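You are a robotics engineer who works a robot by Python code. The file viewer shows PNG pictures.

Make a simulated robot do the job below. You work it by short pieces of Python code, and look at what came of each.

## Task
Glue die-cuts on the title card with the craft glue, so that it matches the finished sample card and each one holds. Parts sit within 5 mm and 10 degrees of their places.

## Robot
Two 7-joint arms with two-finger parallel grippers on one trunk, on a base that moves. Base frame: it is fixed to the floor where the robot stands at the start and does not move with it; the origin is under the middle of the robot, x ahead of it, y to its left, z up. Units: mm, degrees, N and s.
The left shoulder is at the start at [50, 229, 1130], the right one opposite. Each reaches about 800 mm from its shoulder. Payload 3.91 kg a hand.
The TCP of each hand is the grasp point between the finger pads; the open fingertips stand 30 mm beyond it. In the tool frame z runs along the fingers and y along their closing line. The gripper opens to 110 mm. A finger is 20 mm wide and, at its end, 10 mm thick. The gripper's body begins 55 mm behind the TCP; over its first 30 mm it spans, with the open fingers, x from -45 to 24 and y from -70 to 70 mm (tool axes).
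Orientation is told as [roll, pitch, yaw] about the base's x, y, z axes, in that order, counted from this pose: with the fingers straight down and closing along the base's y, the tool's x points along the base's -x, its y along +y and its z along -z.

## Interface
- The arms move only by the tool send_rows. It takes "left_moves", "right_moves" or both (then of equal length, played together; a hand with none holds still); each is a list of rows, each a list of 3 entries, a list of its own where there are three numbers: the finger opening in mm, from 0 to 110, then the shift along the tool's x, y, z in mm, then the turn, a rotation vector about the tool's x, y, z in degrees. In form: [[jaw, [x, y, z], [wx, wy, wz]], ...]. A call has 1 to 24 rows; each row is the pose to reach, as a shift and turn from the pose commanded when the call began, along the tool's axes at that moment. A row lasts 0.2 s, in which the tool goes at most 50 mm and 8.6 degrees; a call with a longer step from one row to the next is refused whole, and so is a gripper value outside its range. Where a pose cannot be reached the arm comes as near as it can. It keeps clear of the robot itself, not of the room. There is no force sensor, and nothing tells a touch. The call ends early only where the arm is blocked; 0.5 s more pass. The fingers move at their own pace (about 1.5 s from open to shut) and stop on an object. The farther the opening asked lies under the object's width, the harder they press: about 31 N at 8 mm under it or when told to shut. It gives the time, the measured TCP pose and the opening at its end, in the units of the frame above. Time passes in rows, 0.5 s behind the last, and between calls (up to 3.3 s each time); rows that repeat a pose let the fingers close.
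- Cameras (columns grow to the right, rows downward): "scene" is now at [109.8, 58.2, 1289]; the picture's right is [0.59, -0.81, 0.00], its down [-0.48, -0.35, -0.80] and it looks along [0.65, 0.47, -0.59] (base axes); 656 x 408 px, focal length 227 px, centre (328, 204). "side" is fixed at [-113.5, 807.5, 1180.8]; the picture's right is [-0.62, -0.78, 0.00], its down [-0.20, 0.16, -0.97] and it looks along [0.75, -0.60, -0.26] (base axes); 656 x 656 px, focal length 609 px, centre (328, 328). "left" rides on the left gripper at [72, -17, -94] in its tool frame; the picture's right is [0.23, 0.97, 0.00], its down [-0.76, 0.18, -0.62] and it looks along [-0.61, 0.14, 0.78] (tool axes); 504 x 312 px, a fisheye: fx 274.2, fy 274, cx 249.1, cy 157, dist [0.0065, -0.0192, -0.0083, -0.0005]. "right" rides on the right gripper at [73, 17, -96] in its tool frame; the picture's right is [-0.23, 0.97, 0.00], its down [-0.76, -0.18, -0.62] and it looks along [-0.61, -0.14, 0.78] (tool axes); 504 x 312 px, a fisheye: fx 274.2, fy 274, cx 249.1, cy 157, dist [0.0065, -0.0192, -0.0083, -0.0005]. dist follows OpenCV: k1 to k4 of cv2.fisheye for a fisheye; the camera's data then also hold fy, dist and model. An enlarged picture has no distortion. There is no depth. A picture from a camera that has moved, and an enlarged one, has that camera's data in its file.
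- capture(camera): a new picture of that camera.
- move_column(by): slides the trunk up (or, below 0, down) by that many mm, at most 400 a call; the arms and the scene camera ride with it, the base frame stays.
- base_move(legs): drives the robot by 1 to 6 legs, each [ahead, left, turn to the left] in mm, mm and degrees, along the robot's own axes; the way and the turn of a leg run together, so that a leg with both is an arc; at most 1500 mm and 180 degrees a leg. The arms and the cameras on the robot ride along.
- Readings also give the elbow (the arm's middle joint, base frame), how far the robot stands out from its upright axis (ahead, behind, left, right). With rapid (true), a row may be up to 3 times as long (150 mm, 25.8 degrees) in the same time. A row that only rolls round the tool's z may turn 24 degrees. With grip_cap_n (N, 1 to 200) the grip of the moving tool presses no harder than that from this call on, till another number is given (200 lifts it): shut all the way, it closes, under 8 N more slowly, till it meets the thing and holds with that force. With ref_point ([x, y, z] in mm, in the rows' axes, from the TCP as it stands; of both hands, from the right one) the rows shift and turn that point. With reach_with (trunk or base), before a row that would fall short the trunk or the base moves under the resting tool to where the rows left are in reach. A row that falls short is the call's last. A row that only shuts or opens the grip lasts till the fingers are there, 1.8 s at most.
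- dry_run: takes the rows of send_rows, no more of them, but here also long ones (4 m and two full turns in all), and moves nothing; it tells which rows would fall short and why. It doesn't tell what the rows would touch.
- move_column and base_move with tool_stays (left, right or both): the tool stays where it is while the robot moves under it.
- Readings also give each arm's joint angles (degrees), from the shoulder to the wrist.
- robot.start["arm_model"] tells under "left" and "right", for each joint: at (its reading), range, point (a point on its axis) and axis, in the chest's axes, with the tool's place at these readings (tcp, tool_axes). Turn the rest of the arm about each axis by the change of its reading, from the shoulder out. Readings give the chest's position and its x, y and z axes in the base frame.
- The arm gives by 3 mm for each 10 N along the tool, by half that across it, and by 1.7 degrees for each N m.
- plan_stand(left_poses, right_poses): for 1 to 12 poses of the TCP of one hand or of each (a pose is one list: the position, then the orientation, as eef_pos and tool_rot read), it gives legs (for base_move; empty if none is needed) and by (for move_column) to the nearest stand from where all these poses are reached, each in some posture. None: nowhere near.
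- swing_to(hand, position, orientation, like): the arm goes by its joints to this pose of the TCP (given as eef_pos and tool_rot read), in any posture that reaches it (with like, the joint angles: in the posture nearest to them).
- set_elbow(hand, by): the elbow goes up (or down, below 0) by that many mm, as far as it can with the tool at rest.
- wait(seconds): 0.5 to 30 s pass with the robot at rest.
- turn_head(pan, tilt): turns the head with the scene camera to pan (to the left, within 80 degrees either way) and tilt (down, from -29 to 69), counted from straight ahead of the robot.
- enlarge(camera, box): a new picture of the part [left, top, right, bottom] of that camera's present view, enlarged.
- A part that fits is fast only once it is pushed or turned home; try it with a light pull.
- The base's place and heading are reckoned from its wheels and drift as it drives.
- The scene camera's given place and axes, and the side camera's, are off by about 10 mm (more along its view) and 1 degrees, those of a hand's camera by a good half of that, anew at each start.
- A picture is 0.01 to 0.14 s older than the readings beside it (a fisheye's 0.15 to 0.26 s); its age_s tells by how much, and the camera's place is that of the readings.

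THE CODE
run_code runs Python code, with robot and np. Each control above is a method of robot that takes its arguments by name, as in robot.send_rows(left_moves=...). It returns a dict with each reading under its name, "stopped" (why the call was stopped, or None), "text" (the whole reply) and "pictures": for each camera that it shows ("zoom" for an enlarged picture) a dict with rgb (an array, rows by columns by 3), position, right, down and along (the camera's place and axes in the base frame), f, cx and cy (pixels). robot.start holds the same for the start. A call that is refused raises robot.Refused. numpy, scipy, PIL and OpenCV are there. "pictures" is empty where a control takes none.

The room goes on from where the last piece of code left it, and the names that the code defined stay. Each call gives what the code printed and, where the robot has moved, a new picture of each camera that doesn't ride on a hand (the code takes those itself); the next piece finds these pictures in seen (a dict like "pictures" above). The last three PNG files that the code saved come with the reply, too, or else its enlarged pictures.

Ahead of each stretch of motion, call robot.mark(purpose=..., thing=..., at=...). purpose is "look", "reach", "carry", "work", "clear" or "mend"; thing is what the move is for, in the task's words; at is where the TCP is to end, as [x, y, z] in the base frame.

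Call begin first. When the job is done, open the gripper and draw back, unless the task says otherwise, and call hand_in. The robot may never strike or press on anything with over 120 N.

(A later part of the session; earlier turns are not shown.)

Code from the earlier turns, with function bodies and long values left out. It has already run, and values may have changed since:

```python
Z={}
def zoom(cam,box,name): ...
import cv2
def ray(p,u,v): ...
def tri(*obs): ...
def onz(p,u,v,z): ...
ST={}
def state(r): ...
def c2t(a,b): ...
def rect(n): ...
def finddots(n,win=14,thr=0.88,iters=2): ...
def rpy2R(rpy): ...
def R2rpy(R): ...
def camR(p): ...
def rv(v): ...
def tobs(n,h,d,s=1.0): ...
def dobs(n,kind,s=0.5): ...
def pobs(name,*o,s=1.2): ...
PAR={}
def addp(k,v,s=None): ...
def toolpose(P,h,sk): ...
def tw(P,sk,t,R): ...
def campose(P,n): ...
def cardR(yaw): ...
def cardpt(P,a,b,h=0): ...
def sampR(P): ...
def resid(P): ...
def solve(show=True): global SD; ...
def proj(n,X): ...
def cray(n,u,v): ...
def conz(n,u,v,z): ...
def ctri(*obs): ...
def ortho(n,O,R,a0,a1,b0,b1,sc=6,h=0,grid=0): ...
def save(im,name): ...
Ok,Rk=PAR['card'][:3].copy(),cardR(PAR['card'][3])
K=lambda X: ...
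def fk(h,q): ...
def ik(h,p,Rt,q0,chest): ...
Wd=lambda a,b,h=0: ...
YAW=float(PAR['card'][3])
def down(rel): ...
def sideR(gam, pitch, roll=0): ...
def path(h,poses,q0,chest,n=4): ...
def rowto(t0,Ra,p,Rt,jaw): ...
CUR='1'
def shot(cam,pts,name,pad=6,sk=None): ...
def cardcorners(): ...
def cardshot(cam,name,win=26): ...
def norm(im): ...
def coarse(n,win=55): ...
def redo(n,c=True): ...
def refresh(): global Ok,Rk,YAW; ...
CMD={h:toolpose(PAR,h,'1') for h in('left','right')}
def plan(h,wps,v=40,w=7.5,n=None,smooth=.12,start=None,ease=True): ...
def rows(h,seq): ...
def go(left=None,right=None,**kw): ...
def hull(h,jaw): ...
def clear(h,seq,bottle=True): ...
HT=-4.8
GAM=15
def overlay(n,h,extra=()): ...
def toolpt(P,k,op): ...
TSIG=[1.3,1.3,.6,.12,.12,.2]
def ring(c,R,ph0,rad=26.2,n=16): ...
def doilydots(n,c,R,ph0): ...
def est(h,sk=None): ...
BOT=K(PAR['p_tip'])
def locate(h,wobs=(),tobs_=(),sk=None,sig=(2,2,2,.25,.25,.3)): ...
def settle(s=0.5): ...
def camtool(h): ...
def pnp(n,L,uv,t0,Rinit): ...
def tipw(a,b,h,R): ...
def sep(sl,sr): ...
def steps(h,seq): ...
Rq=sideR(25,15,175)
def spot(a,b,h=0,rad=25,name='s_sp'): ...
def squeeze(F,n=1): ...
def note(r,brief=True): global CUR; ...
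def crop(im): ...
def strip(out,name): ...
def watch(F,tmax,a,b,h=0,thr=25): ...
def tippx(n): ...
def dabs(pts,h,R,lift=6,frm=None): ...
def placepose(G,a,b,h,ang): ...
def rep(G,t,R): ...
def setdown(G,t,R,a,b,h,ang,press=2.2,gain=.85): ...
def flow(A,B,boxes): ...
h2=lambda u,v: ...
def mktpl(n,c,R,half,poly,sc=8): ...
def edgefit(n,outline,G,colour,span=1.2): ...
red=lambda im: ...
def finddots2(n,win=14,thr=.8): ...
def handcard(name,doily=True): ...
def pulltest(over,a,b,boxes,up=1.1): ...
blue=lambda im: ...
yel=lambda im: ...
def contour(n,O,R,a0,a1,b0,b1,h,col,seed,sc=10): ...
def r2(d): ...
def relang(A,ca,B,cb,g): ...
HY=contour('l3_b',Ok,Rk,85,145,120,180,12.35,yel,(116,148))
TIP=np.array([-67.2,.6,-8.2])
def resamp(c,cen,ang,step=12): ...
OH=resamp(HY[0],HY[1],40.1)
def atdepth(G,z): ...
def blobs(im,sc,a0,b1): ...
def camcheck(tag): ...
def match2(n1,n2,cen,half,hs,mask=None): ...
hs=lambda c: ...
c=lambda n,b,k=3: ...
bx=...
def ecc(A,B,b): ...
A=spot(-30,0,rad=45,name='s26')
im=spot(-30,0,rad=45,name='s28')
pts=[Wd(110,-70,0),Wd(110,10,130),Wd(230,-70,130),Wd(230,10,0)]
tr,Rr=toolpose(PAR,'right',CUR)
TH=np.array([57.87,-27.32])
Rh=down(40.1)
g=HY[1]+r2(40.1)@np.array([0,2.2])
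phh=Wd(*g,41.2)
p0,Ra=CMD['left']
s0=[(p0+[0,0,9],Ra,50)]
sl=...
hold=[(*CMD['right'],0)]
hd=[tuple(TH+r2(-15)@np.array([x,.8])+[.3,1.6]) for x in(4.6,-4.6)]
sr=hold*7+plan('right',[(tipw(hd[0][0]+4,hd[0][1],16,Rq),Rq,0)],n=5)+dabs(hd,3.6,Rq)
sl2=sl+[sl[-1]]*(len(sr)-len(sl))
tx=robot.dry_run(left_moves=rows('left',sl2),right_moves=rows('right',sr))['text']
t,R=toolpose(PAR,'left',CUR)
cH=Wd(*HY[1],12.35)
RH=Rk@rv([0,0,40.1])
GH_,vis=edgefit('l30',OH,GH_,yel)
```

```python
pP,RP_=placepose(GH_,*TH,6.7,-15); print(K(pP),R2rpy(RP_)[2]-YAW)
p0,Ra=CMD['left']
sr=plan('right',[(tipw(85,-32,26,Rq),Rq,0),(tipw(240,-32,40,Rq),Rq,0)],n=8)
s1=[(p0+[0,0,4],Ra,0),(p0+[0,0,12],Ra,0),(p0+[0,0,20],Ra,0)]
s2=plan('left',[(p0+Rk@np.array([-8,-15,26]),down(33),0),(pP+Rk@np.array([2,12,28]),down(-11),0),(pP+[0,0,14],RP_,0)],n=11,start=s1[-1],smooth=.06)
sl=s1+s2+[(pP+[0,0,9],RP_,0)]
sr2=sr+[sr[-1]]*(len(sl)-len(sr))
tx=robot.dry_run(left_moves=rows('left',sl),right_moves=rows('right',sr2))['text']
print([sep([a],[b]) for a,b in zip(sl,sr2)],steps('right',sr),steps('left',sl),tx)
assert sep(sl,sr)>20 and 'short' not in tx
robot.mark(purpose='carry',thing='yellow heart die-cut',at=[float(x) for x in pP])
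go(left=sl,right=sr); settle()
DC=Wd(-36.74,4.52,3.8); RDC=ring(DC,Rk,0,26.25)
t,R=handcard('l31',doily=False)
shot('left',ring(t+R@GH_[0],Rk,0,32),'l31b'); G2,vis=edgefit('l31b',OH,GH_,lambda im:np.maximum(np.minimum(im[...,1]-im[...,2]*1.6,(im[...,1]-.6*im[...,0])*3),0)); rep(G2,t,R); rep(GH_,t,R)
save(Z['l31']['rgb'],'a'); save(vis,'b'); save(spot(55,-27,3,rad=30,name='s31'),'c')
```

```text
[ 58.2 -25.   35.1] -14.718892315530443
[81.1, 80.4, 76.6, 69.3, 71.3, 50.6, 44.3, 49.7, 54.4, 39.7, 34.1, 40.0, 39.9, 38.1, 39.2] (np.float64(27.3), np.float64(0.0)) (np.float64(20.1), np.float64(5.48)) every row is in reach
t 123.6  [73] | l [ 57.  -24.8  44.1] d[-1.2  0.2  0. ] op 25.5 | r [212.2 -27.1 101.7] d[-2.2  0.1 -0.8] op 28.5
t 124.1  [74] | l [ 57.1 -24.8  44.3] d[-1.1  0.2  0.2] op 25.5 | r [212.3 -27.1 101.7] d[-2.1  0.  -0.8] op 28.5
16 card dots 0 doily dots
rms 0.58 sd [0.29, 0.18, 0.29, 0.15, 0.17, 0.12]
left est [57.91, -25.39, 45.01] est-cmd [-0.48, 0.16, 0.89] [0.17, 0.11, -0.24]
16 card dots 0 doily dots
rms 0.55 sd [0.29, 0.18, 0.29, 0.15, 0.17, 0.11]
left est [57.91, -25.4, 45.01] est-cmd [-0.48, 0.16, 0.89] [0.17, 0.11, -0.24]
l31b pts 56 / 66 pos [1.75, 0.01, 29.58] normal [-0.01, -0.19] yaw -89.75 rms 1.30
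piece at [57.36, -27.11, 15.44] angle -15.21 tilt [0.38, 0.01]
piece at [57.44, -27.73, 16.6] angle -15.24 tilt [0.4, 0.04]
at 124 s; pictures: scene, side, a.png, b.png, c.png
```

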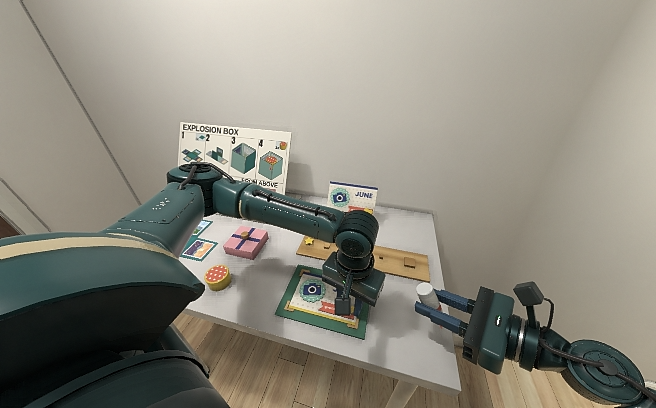

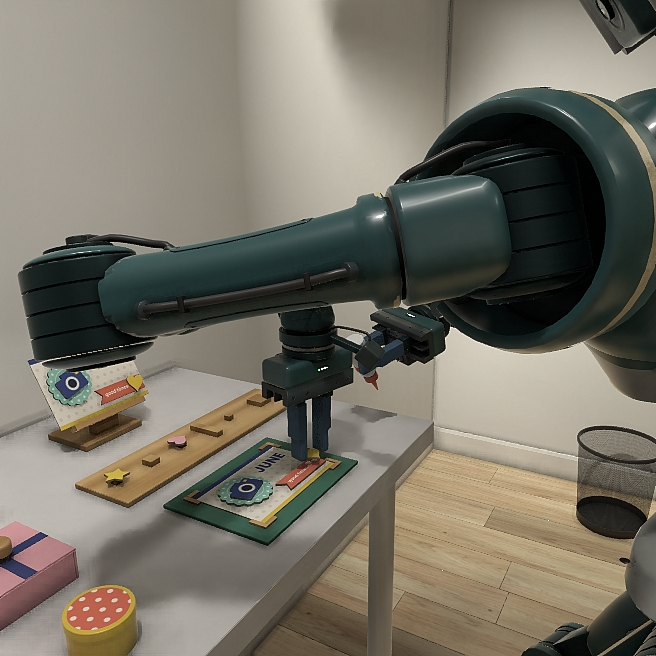

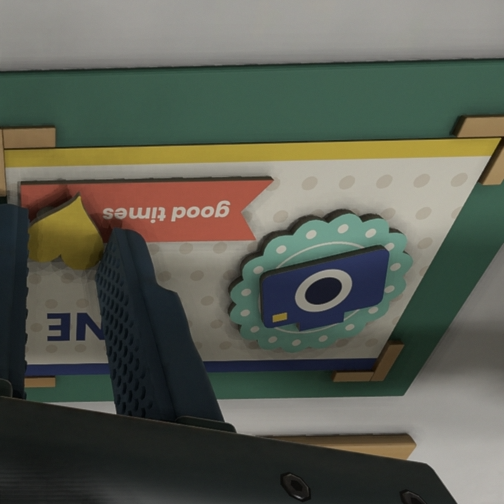

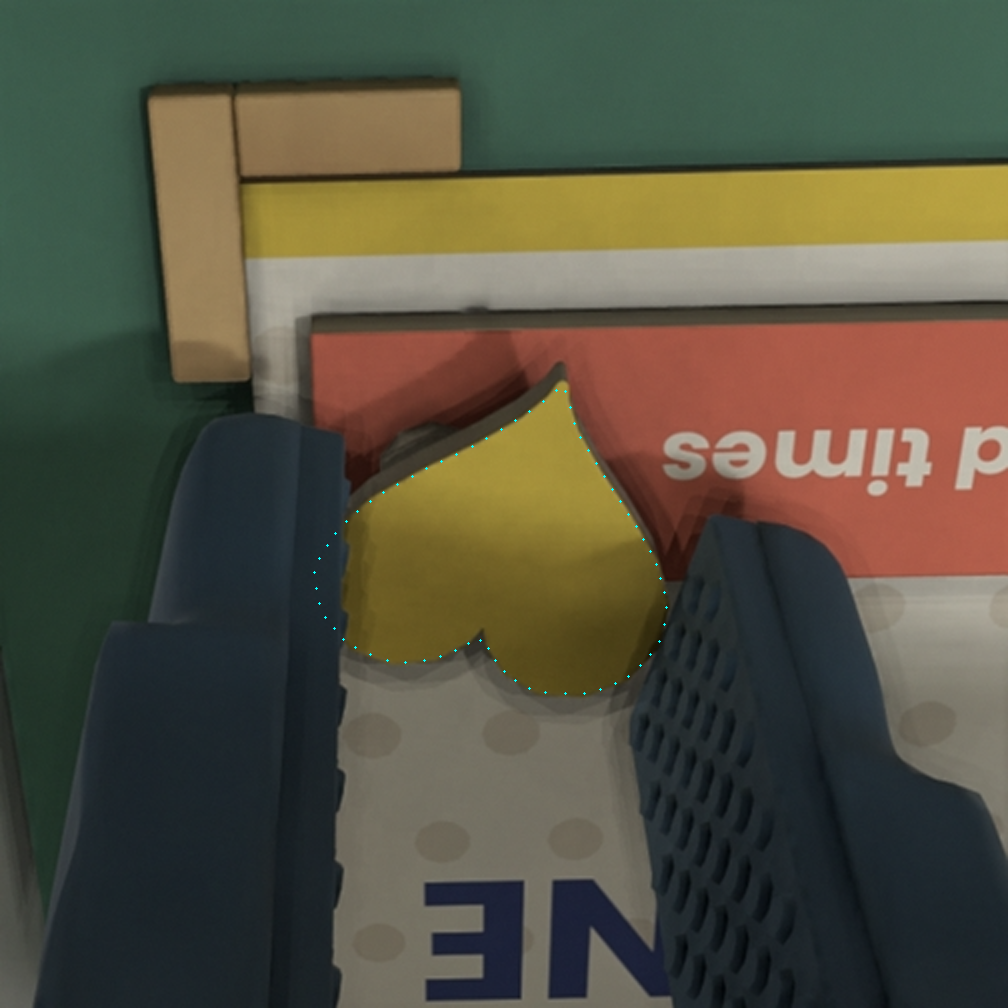

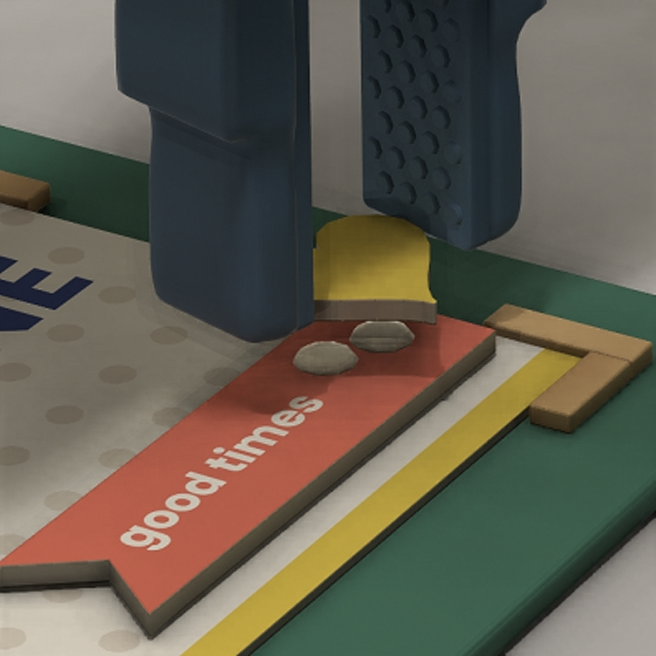

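```python
GHm=atdepth(G2,28.9); rep(GHm,t,R)
sq=setdown(GHm,t,R,*TH,6.7,-15,press=2.3)
robot.mark(purpose='work',thing='yellow heart die-cut',at=[float(x) for x in pP])
go(left=sq); settle()
t,R=handcard('l32',doily=False)
yel2=lambda im:np.maximum(np.minimum(im[...,1]-im[...,2]*1.6,(im[...,1]-.6*im[...,0])*3),0)
shot('left',ring(t+R@GH_[0],Rk,0,32),'l32b'); G3,vis=edgefit('l32b',OH,GHm,yel2); rep(G3,t,R)
save(Z['l32b']['rgb'],'b'); save(spot(55,-27,3,rad=30,name='s32'),'c')
X,e=ctri(('s31',436,304),('l31b',(563-.5)/2,(381-.5)/2)); print('heart tip at hover',K(X),e)
```

```text
piece at [57.4, -27.52, 16.12] angle -15.21 tilt [0.38, 0.01]
t 125.5  [75] | l [ 58.  -24.2  33.6] d[-0.6  0.7  1.2] op 25.5 | r [212.2 -27.3 101.8] d[-2.2 -0.1 -0.7] op 28.5
t 126.0  [76] | l [ 58.  -24.2  33.6] d[-0.6  0.7  1.2] op 25.5 | r [212.2 -27.4 101.7] d[-2.2 -0.2 -0.8] op 28.5
16 card dots 0 doily dots
rms 0.27 sd [0.26, 0.16, 0.27, 0.14, 0.16, 0.11]
left est [57.72, -24.41, 34.29] est-cmd [0.07, 1.0, 1.89] [0.17, 0.04, -0.38]
16 card dots 0 doily dots
rms 0.25 sd [0.26, 0.16, 0.27, 0.14, 0.16, 0.11]
left est [57.72, -24.41, 34.29] est-cmd [0.07, 1.0, 1.89] [0.17, 0.04, -0.38]
l32b pts 54 / 66 pos [2.18, -0.04, 27.69] normal [-0.4, -0.18] yaw -89.71 rms 1.48
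piece at [57.12, -26.52, 6.6] angle -15.18 tilt [0.45, 0.32]
heart tip at hover [ 53.3 -42.3  16. ] [0.11, 0.11]
at 126 s; pictures: scene, side, b.png, c.png
```

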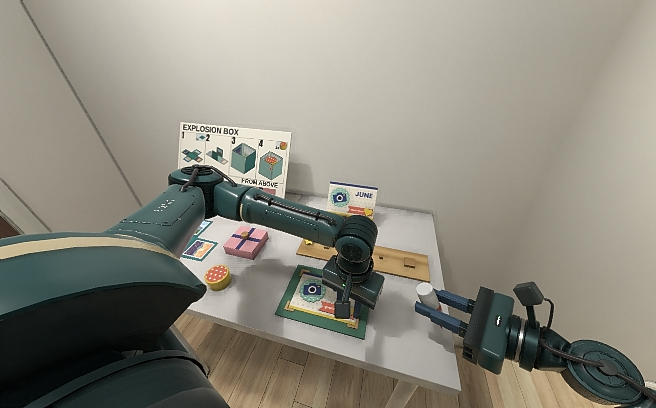

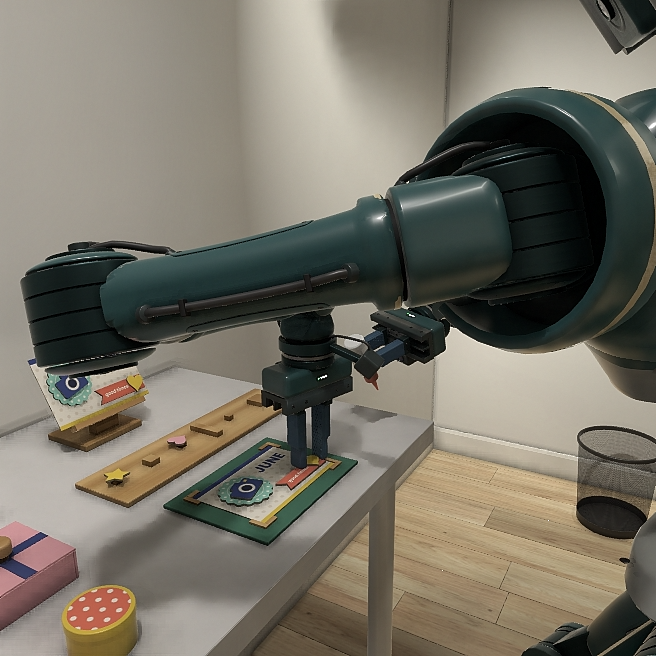

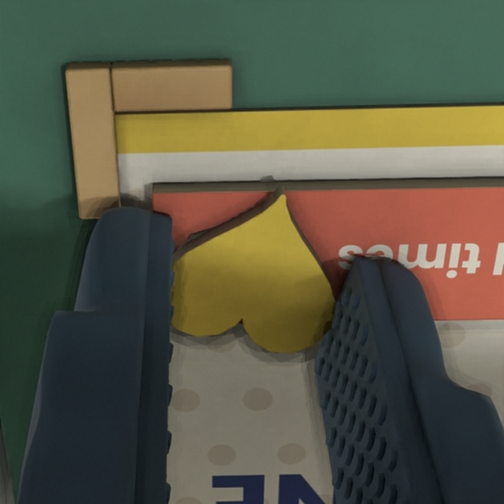

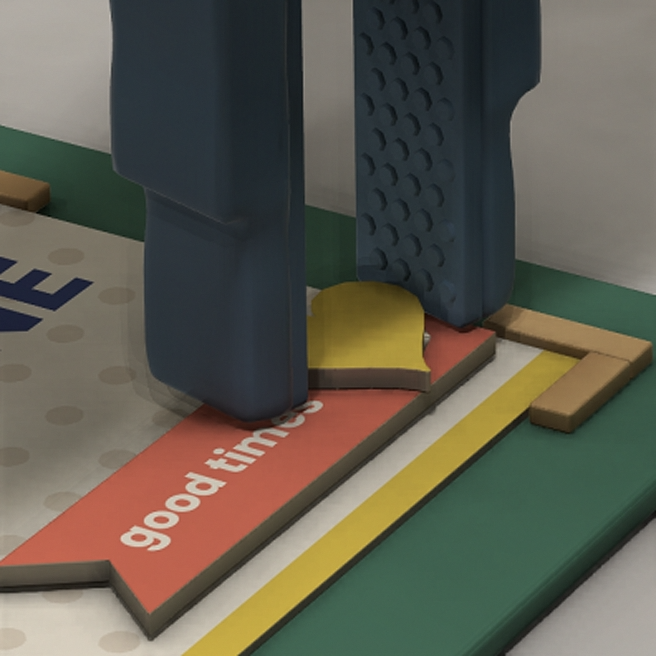

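```python
X,e=ctri(('s32',430,373),('l32b',282,194)); print('heart tip',K(X),e)
c=lambda n,b,k=3:cv2.resize(np.clip(Z[n]['rgb'][b[1]:b[3],b[0]:b[2]].astype(float)*1.7,0,255).astype(np.uint8),None,fx=k,fy=k,interpolation=cv2.INTER_CUBIC)
save(c('s32',(280,260,520,420),4),'a')
shot('left',ring(Wd(60,-30,6),Rk,0,18),'l32c'); save(c('l32c',(0,0,504,504),2),'b')
shot('scene',ring(Wd(58,-28,6),Rk,0,30),'h32'); save(Z['h32']['rgb'],'c')
```

```text
heart tip [ 53.2 -41.3   6.4] [0.06, 0.06]
at 126 s; pictures: a.png, b.png, c.png
```

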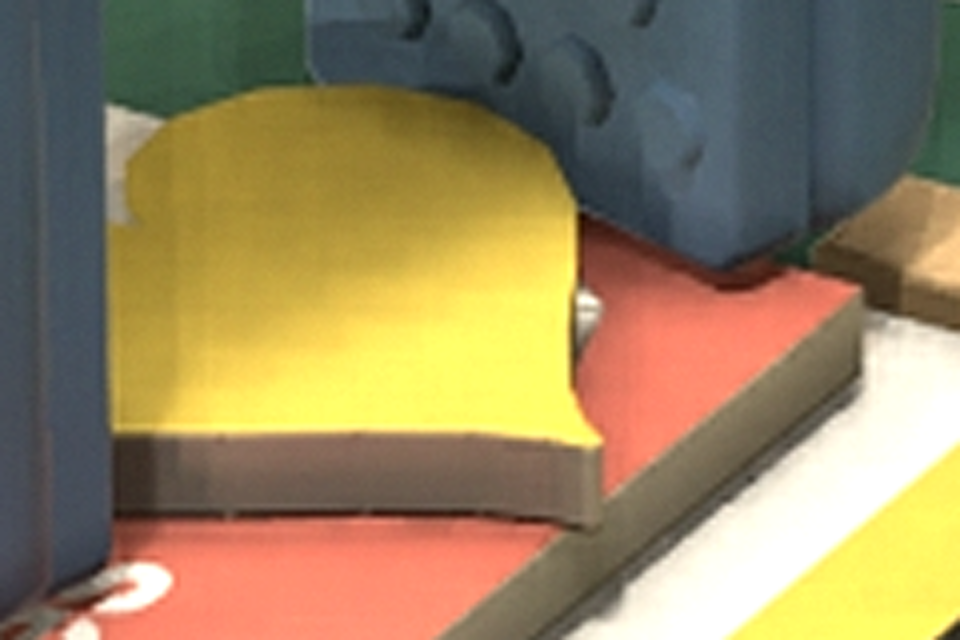

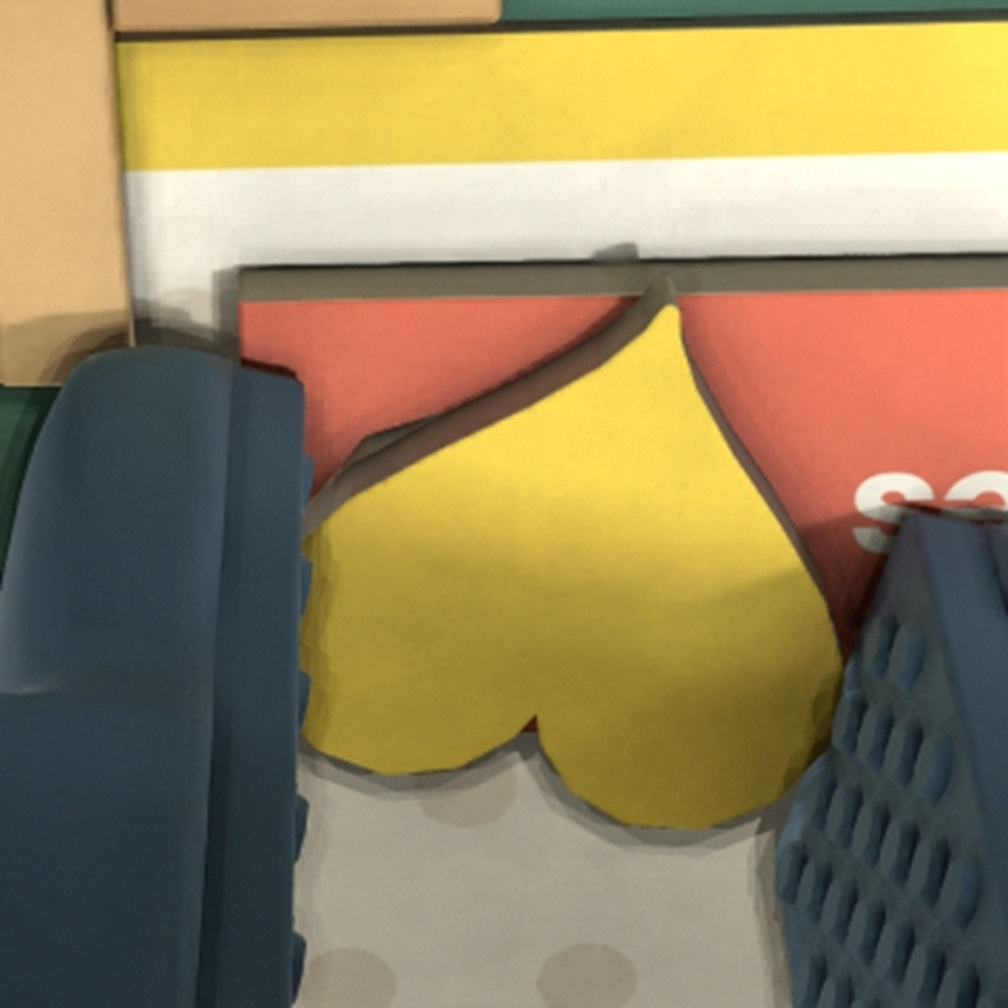

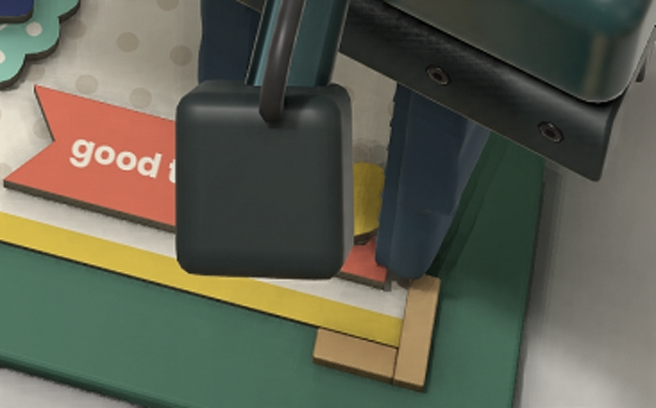

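```python
p0,Ra=CMD['left']; d=Rk@np.array([1.1,-1.3,.3])
robot.mark(purpose='work',thing='yellow heart die-cut',at=[float(x) for x in Wd(58.6,-25.4,34.5)])
go(left=[(p0+d*.6,Ra,0),(p0+d,Ra,0)]); settle()
t,R=handcard('l33',doily=False)
shot('left',ring(Wd(60,-30,6),Rk,0,18),'l33c'); save(c('l33c',(0,0,504,504),2),'b')
G3,vis=edgefit('l33c',OH,G3,yel2); rep(G3,t,R)
spot(55,-27,3,rad=30,name='s33'); save(c('s33',(280,260,520,420),4),'a')
```

```text
t 126.6  [77] | l [ 58.8 -24.6  34. ] d[-0.9  1.6  1.3] op 25.5 | r [212.  -27.2 101.7] d[-2.4  0.  -0.8] op 28.5
t 127.1  [78] | l [ 58.8 -24.9  33.9] d[-0.9  1.2  1.2] op 25.7 | r [212.1 -27.2 101.8] d[-2.3 -0.  -0.7] op 28.5
15 card dots 0 doily dots
rms 0.30 sd [0.27, 0.16, 0.28, 0.15, 0.17, 0.12]
left est [57.91, -24.74, 34.27] est-cmd [0.65, 2.2, 1.57] [0.28, -0.03, -0.3]
15 card dots 0 doily dots
rms 0.29 sd [0.27, 0.16, 0.28, 0.15, 0.17, 0.12]
left est [57.91, -24.74, 34.26] est-cmd [0.65, 2.2, 1.56] [0.28, -0.03, -0.3]
l33c pts 57 / 66 pos [2.37, -0.14, 27.32] normal [-0.07, 0.11] yaw -89.61 rms 2.52
piece at [57.32, -27.01, 6.94] angle -15.20 tilt [0.16, -0.04]
at 127 s; pictures: scene, side, b.png, a.png
```

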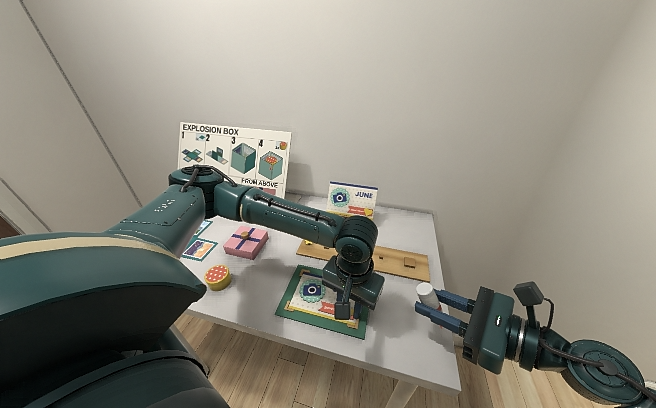

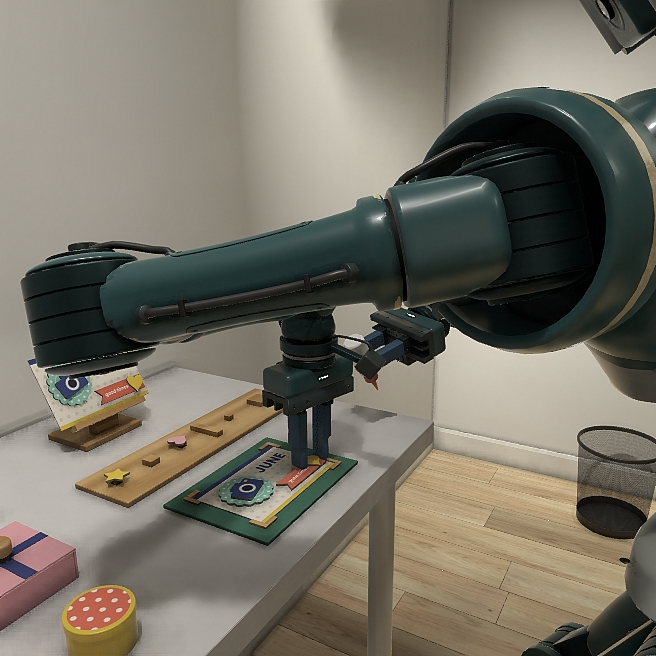

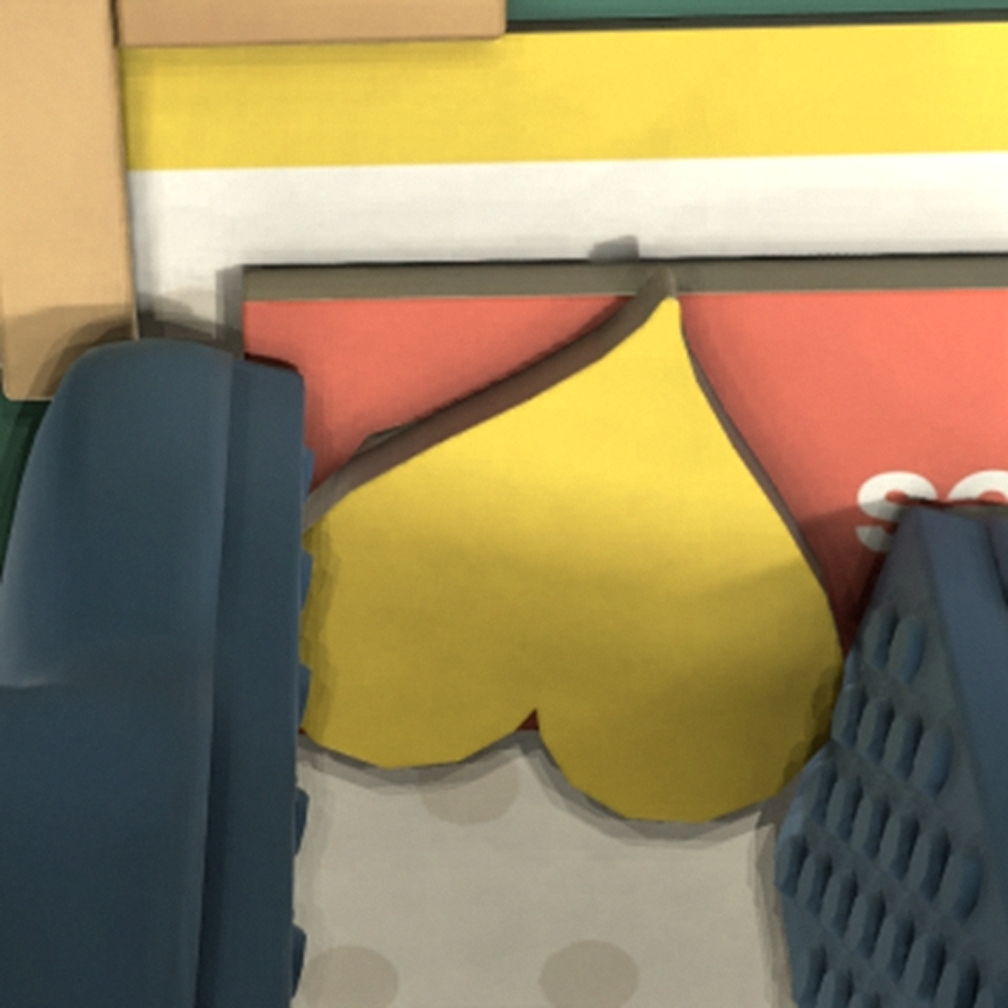

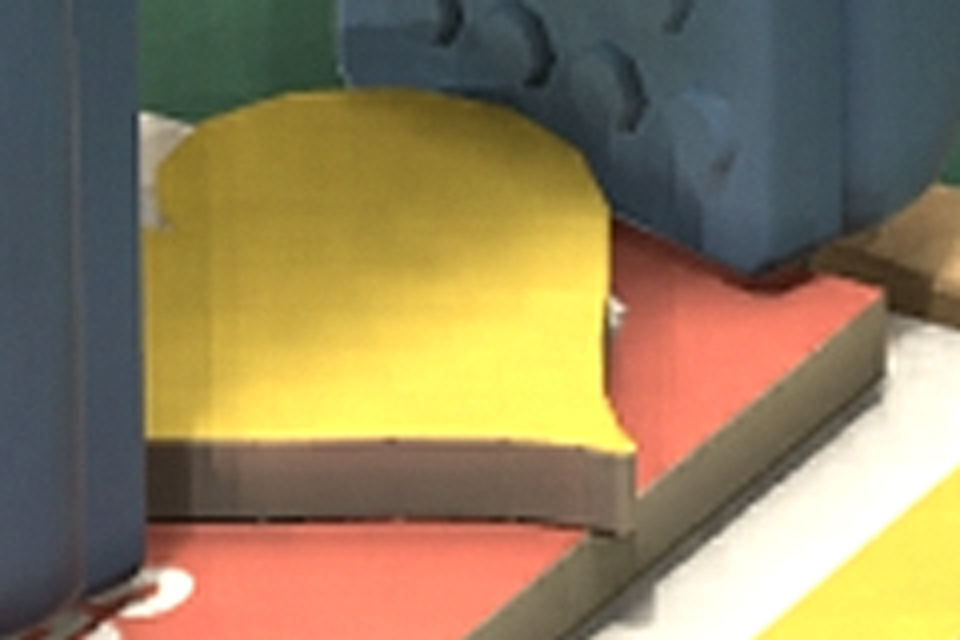

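```python
Rb2=sideR(GAM,17.3); BASE_T=np.array([0,0,12.])+(np.array([0,0,12.])-TIP)/np.linalg.norm(np.array([0,0,12.])-TIP)*(102-np.linalg.norm(np.array([0,0,12.])-TIP)); print(BASE_T)
pdn=Wd(BOT[0],BOT[1],HT)-Rb2@BASE_T
sr=plan('right',[(Wd(222,-20,116),sideR(22,16,120),0),(Wd(212,-8,112),sideR(17,17,45),0),(pdn+[0,0,55],sideR(GAM,17.3,6),0),(pdn+[0,0,14],Rb2,0)],n=25,smooth=.06)
sr=plan('right',[(Wd(222,-20,116),sideR(22,16,120),0),(Wd(212,-8,112),sideR(17,17,45),0),(pdn+[0,0,52],sideR(GAM,17.3,8),0),(pdn+[0,0,14],Rb2,0)],n=24,smooth=.06)
L=[(*CMD['left'],25)]
tx=robot.dry_run(right_moves=rows('right',sr))['text']
print(K(pdn),steps('right',sr),clear('right',sr+[(pdn,Rb2,30)])[0],sep(L,sr+[(pdn,Rb2,30)]),tx)
```

```text
[30.5 -0.3 21.2]
[200.4  -3.   30.6] (np.float64(18.3), np.float64(7.74)) 15.9 28.2 right hand would fall short: row 16, 17, 18, 19, 20, 21, 22, 23, 24 (row 16: joint 7 at its end (1 is at the shoulder); short by 1.0 mm and 7.0 degrees; another posture of the arm reaches the last pose; with reach_with the robot looks for a place from which the rows are in reach)
at 127 s; pictures: scene, side
```

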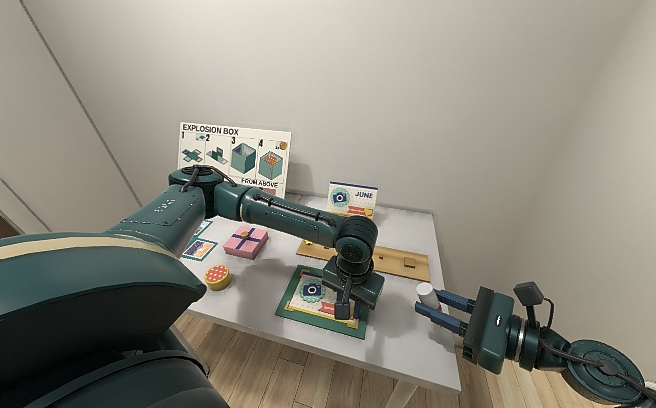

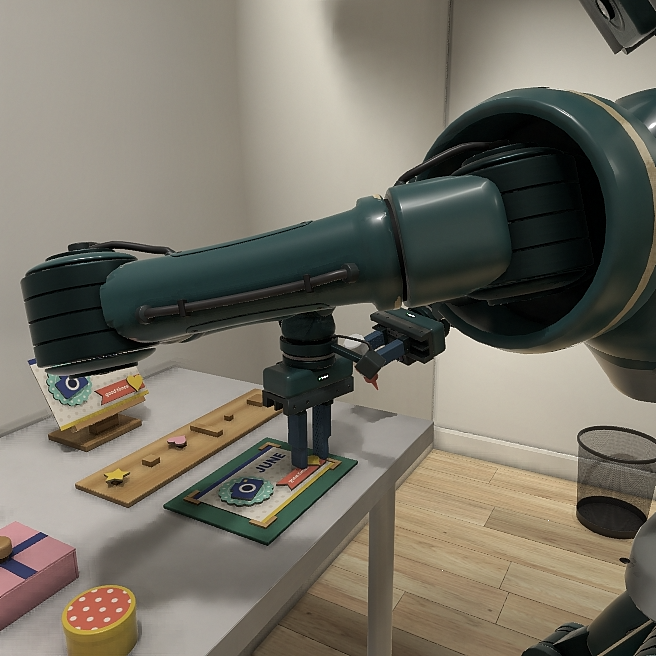

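```python
for k in('11','39','42','48','51','71',CUR): print(k,ST[k]['right_joint angles'],K(ST[k]['right_elbow']).round(0),ST[k]['chest position'][2])
def unwrap(rw):
    out=[];prev=np.zeros(3)
    for j,p,w in rw:
        w=np.array(w); n=np.linalg.norm(w)
        if n>1e-6:
            alt=w*(n-360)/n
            if np.linalg.norm(alt-prev)<np.linalg.norm(w-prev): w=alt
        out.append([j,p,[float(x) for x in w]]); prev=w
    return out
def rows(h,seq): return unwrap([rowto(*CMD[h],p,R,j) for p,R,j in seq])
srB=plan('right',[(Wd(222,-20,116),sideR(22,16,235),0),(Wd(212,-8,112),sideR(17,17,315),0),(pdn+[0,0,52],sideR(GAM,17.3,352),0),(pdn+[0,0,14],Rb2,0)],n=24,smooth=.06)
print(steps('right',srB),clear('right',srB+[(pdn,Rb2,30)])[0],sep(L,srB),robot.dry_run(right_moves=rows('right',srB))['text'])
ch=(np.array(ST[CUR]['chest position']),0)
for nm,s in(('A',sr),('B',srB)):
    print(nm); path('right',[(str(i),s[i][0],s[i][1]) for i in range(3,24,4)],ST[CUR]['right_joint angles'],ch,n=4)
```

```text
11 [77.9, -9.7, -113.7, 82.5, -46.1, -12.5, -55.4] [ 368. -159.  252.] 1128.5
39 [78.7, -0.6, -117.1, 94.9, -47.3, -17.6, -57.3] [ 417. -166.  249.] 1129.0
42 [57.6, 36.1, -85.3, 106.0, -58.9, 17.4, -68.2] [ 565. -308.  184.] 1128.2
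48 [78.3, -12.2, -115.6, 80.9, -47.3, -14.1, -52.4] [ 357. -153.  247.] 1124.5
51 [64.3, 29.1, -95.4, 105.9, -66.8, 7.4, -56.5] [ 542. -269.  201.] 1130.8
71 [77.0, 6.8, -114.8, 97.1, -56.5, -13.2, -52.5] [ 454. -184.  247.] 1133.2
78 [54.2, 40.2, -78.5, 106.9, -58.5, 23.7, -69.4] [ 576. -330.  183.] 1131.4
(np.float64(18.4), np.float64(7.93)) 15.9 33.4 every row is in reach
A
 3          [ 51.  39. -72. 106. -62.  30. -94.] err 0.0 elbow [ 569. -335.  170.]
 7          [  48.   38.  -66.  104.  -66.   36. -123.] err 0.0 elbow [ 561. -335.  159.]
 11         [  44.   34.  -60.  102.  -69.   42. -153.] err 0.0 elbow [ 546. -332.  141.]
 15         [  32.   22.  -40.  103.  -90.   60. -171.] err 16.6 elbow [ 487. -337.   85.]
 19         [ 100.   20. -138.   96. -130.  -36. -121.] err 0.0 elbow [ 523. -217.  363.]
 23         [  90.   20. -134.   88. -139.  -36. -145.] err 0.0 elbow [ 520. -212.  310.]
B
 3          [ 61.  41. -84. 106. -50.  23. -46.] err 0.0 elbow [ 581. -321.  205.]
 7          [ 67.  41. -90. 105. -39.  23. -22.] err 0.0 elbow [ 585. -310.  228.]
 11         [ 73.  39. -97. 103. -27.  23.   2.] err 0.0 elbow [ 582. -293.  250.]
 15         [  78.   36. -104.  100.  -15.   25.   24.] err 0.0 elbow [ 576. -277.  268.]
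 19         [  81.   32. -110.   96.   -3.   27.   45.] err 0.0 elbow [ 565. -260.  276.]
 23         [  77.   28. -114.   88.    6.   30.   60.] err 0.0 elbow [ 545. -245.  254.]
at 127 s; pictures: scene, side
```

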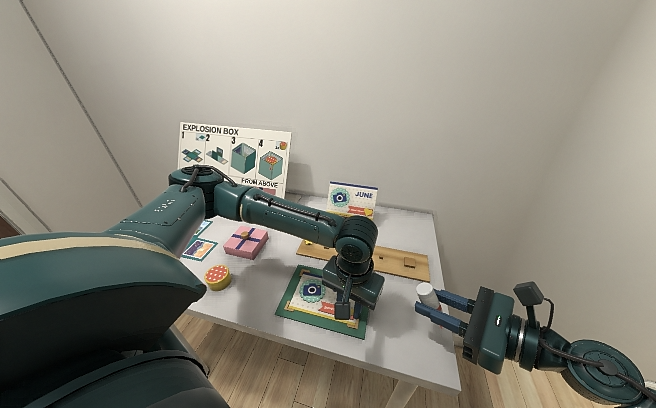

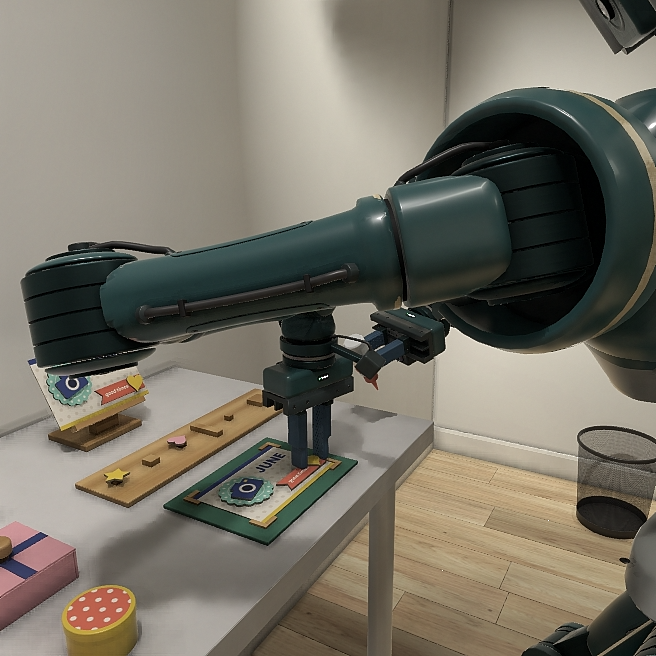

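```python
robot.mark(purpose='carry',thing='craft glue',at=[float(x) for x in pdn])
go(right=srB); settle()
print(ST[CUR]['right_joint angles'],ST[CUR]['chest position'])
pts=[Wd(165,30,125),Wd(165,-40,-10),Wd(280,-60,70),Wd(270,40,90)]
shot('side',pts,'s34'); shot('scene',pts,'h34'); addp('t_right_'+CUR,np.zeros(6),TSIG); addp('h_'+CUR,np.zeros(6),[1.5,1.5,.5,.05,.05,.1]); tr,Rr=toolpose(PAR,'right',CUR)
ex=[tr+Rr@TIP,tr+Rr@BASE_T]
shot('right',[Wd(190,-40,0),Wd(190,40,0),Wd(190,0,110)],'r34')
save(overlay('s34','right',ex),'a'); save(overlay('h34','right',ex),'b'); save(overlay('r34','right',ex),'c')
```

```text
t 132.3  [79] | l [ 58.  -24.9  34.3] d[-1.8  1.2  1.6] op 25.7 | r [198.8  -2.9  43.6] d[-1.5  0.  -1. ] op 28.5
t 132.8  [80] | l [ 58.  -24.9  34.3] d[-1.8  1.2  1.6] op 25.7 | r [200.2  -2.8  43.4] d[-0.2  0.2 -1.2] op 28.5
[75.4, 27.7, -112.2, 87.5, 3.1, 30.0, 61.2] [84.0, 200.2, 1133.7]
at 133 s; pictures: scene, side, a.png, b.png, c.png
```

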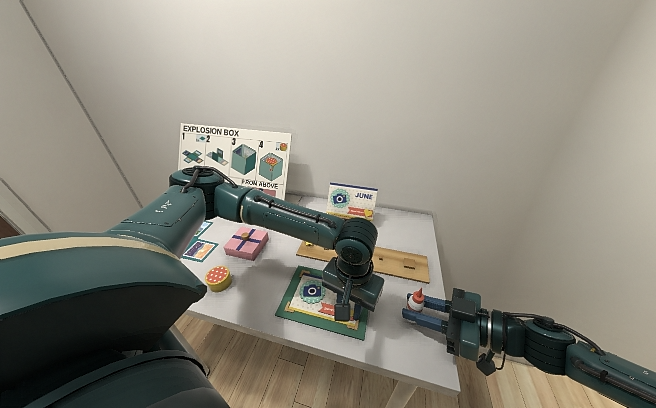

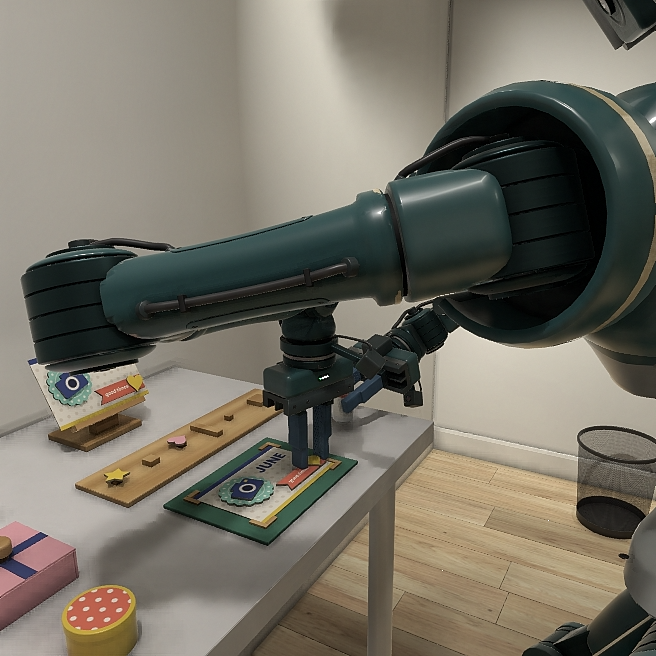

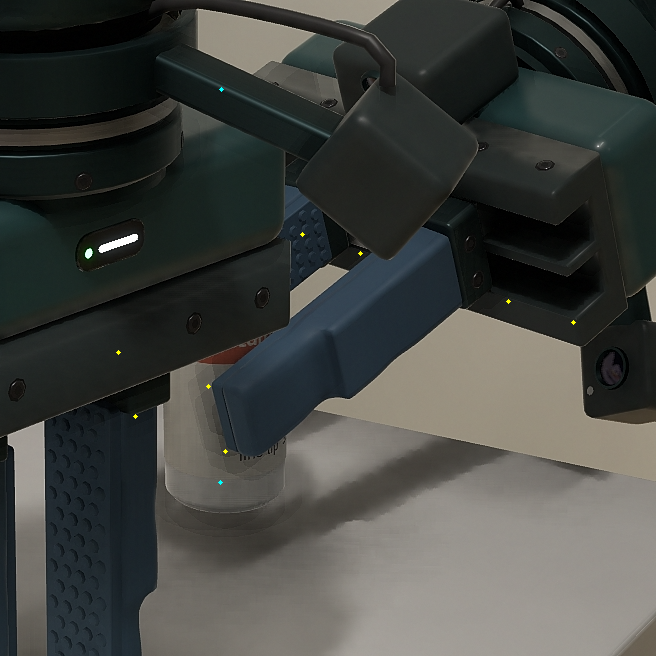

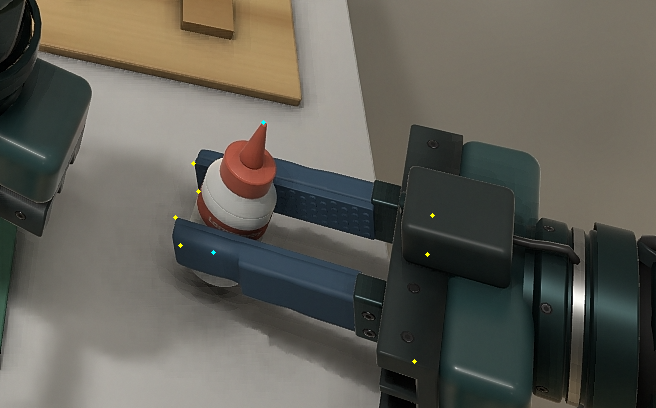

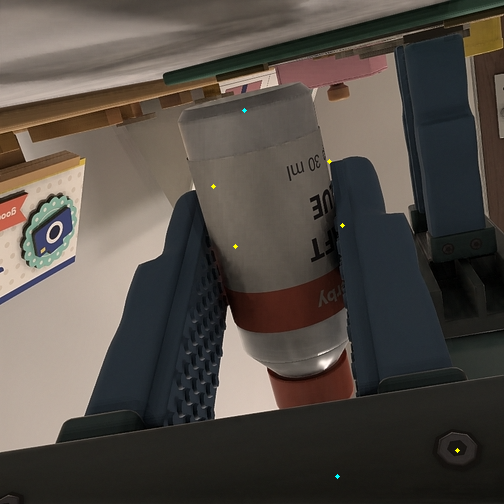

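```python
p0,Ra=CMD['right']
robot.mark(purpose='carry',thing='craft glue',at=[float(x) for x in pdn])
go(right=[(p0-[0,0,z],Ra,0) for z in(4,8,11,12.6,13.2,13.2)])
p1=CMD['right'][0]
robot.mark(purpose='clear',thing='craft glue',at=[float(x) for x in p1-Ra[:,2]*95+[0,0,35]])
go(right=[(p1,Ra,62)])
shot('scene',pts,'h35'); save(overlay('h35','right',[PAR['p_tip']]),'a')
s=plan('right',[(p1-Ra[:,2]*60,Ra,62),(p1-Ra[:,2]*95+[0,0,35],Ra,62)],n=6,smooth=.1); print(clear('right',s))
go(right=s)
shot('scene',pts,'h36'); addp('h_'+CUR,np.zeros(6),[1.5,1.5,.5,.05,.05,.1]); save(overlay('h36','right',[PAR['p_tip']]),'b')
spot(55,-27,3,rad=30,name='s36'); save(Z['s36']['rgb'],'c')
```

```text
t 134.0  [81] | l [ 58.  -24.9  34.3] d[-1.8  1.2  1.6] op 25.7 | r [199.   -1.8  32.9] d[-1.3  1.1  1.5] op 28.5
t 134.8  [82] | l [ 58.  -24.9  34.3] d[-1.8  1.2  1.6] op 25.7 | r [198.3  -3.5  31.5] d[-2.1 -0.5  0.1] op 61.9
(np.float64(20.9), np.float64(14.8))
t 136.4  [83] | l [ 58.  -24.9  34.3] d[-1.8  1.2  1.6] op 25.7 | r [287.7 -27.4  95.7] d[-0.3 -1.   1.1] op 61.9
at 136 s; pictures: scene, side, a.png, b.png, c.png
```

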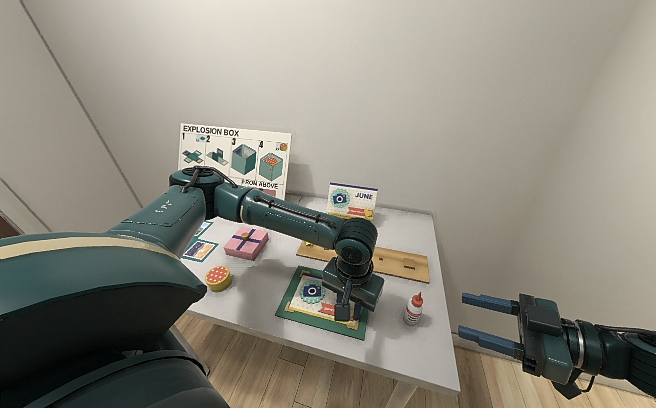

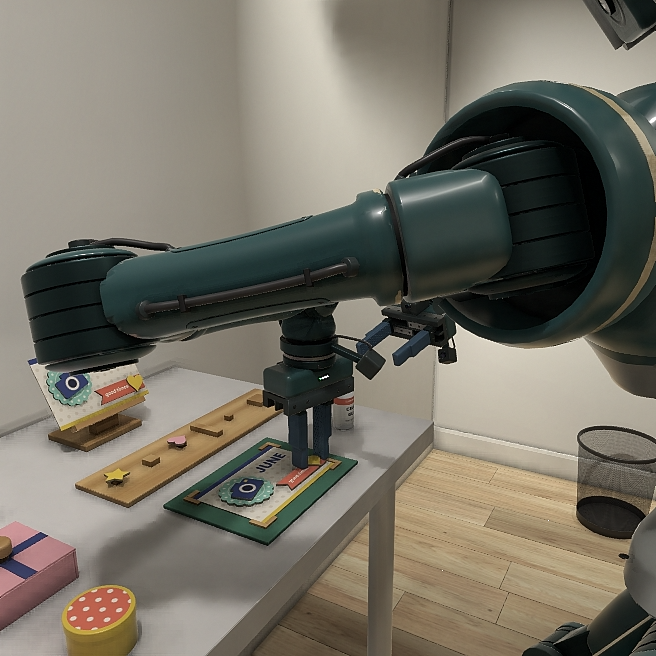

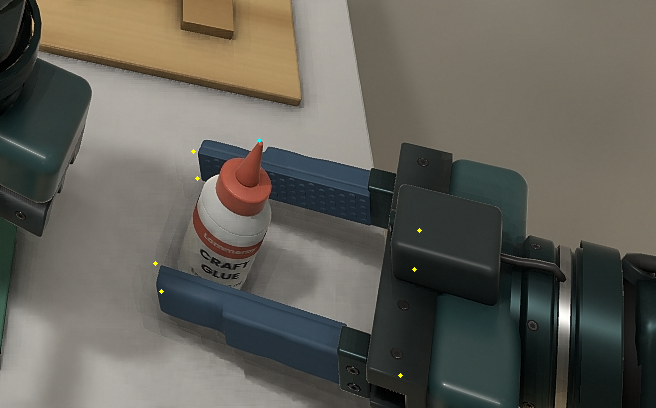

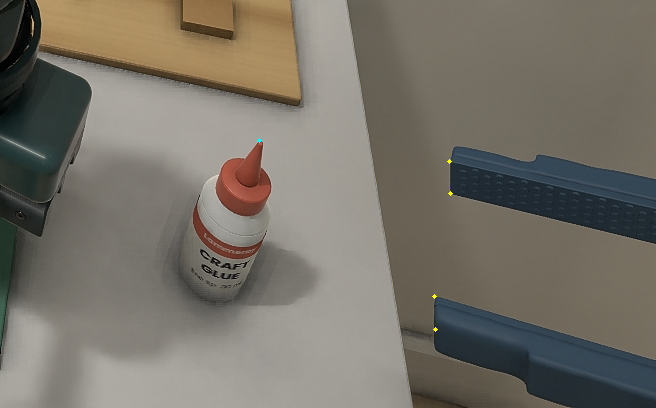

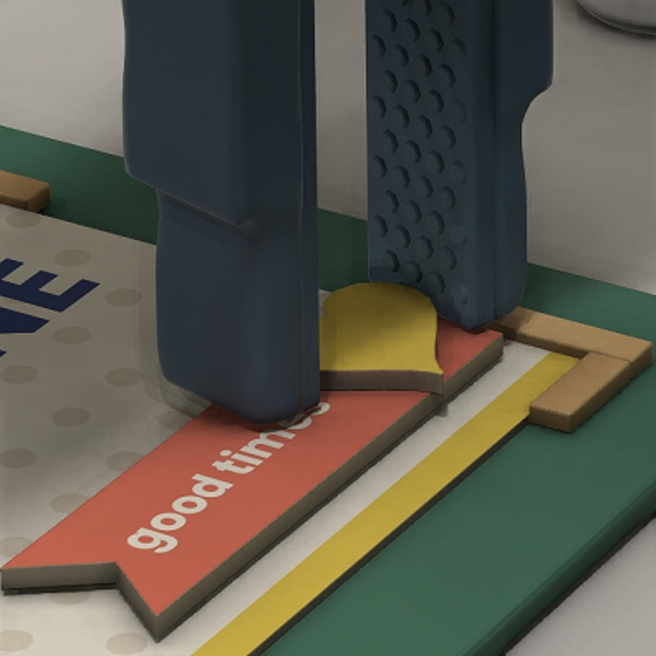

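```python
t,R=handcard('l37',doily=False); p0,Ra=CMD['left']; e=Rk.T@(t-p0); print(e)
d=Rk@np.array([e[0]*.6,e[1]*.6,1.0])
robot.mark(purpose='clear',thing='yellow heart die-cut',at=[float(x) for x in t])
go(left=[(p0+d,Ra,0),(p0+d,Ra,0),(p0+d+[0,0,.8],Ra,32)]); settle(12)
t,R=handcard('l38',doily=False)
shot('left',ring(Wd(58,-28,6),Rk,0,22),'l38c'); G3,vis=edgefit('l38c',OH,G3,yel2); rep(G3,t,R); save(vis,'b')
S38=spot(55,-27,3,rad=30,name='s38'); save(S38,'a')
bh={'heart':(335,350,450,400),'text':(120,440,280,560),'corner':(440,325,500,400)}
print({k:ecc(Z['s36']['rgb'],S38,v) for k,v in bh.items()})
```

```text
16 card dots 0 doily dots
rms 0.49 sd [0.27, 0.16, 0.28, 0.15, 0.17, 0.12]
left est [58.01, -25.0, 34.21] est-cmd [0.44, 2.01, 1.51] [0.19, -0.01, -0.41]
16 card dots 0 doily dots
rms 0.48 sd [0.27, 0.16, 0.28, 0.15, 0.17, 0.12]
left est [58.01, -25.0, 34.21] est-cmd [0.44, 2.01, 1.5] [0.2, -0.01, -0.41]
[-1.7  1.1  1.5]
t 137.3  [84] | l [ 57.9 -24.3  34.1] d[-0.8  1.1 -0.4] op 31.5 | r [287.6 -27.2  95.3] d[-0.3 -0.8  0.7] op 61.9
t 149.3  [85] | l [ 57.  -23.7  34.4] d[-1.7  1.8 -0.1] op 31.5 | r [287.7 -27.1  95.2] d[-0.3 -0.7  0.6] op 61.9
17 card dots 0 doily dots
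rms 0.26 sd [0.26, 0.15, 0.25, 0.15, 0.16, 0.11]
left est [58.01, -24.38, 34.09] est-cmd [0.76, 1.02, -0.42] [0.27, 0.06, -0.46]
17 card dots 0 doily dots
rms 0.27 sd [0.26, 0.15, 0.25, 0.15, 0.16, 0.11]
left est [58.02, -24.38, 34.09] est-cmd [0.76, 1.02, -0.42] [0.27, 0.06, -0.46]
l38c pts 65 / 66 pos [2.84, -0.57, 27.1] normal [0.02, 0.26] yaw -89.86 rms 1.57
piece at [57.71, -27.25, 6.98] angle -15.10 tilt [0.02, 0.0]
{'heart': [-2.82, -1.45], 'text': [-2.11, -0.62], 'corner': [-2.31, -2.01]}
at 149 s; pictures: scene, side, b.png, a.png
```

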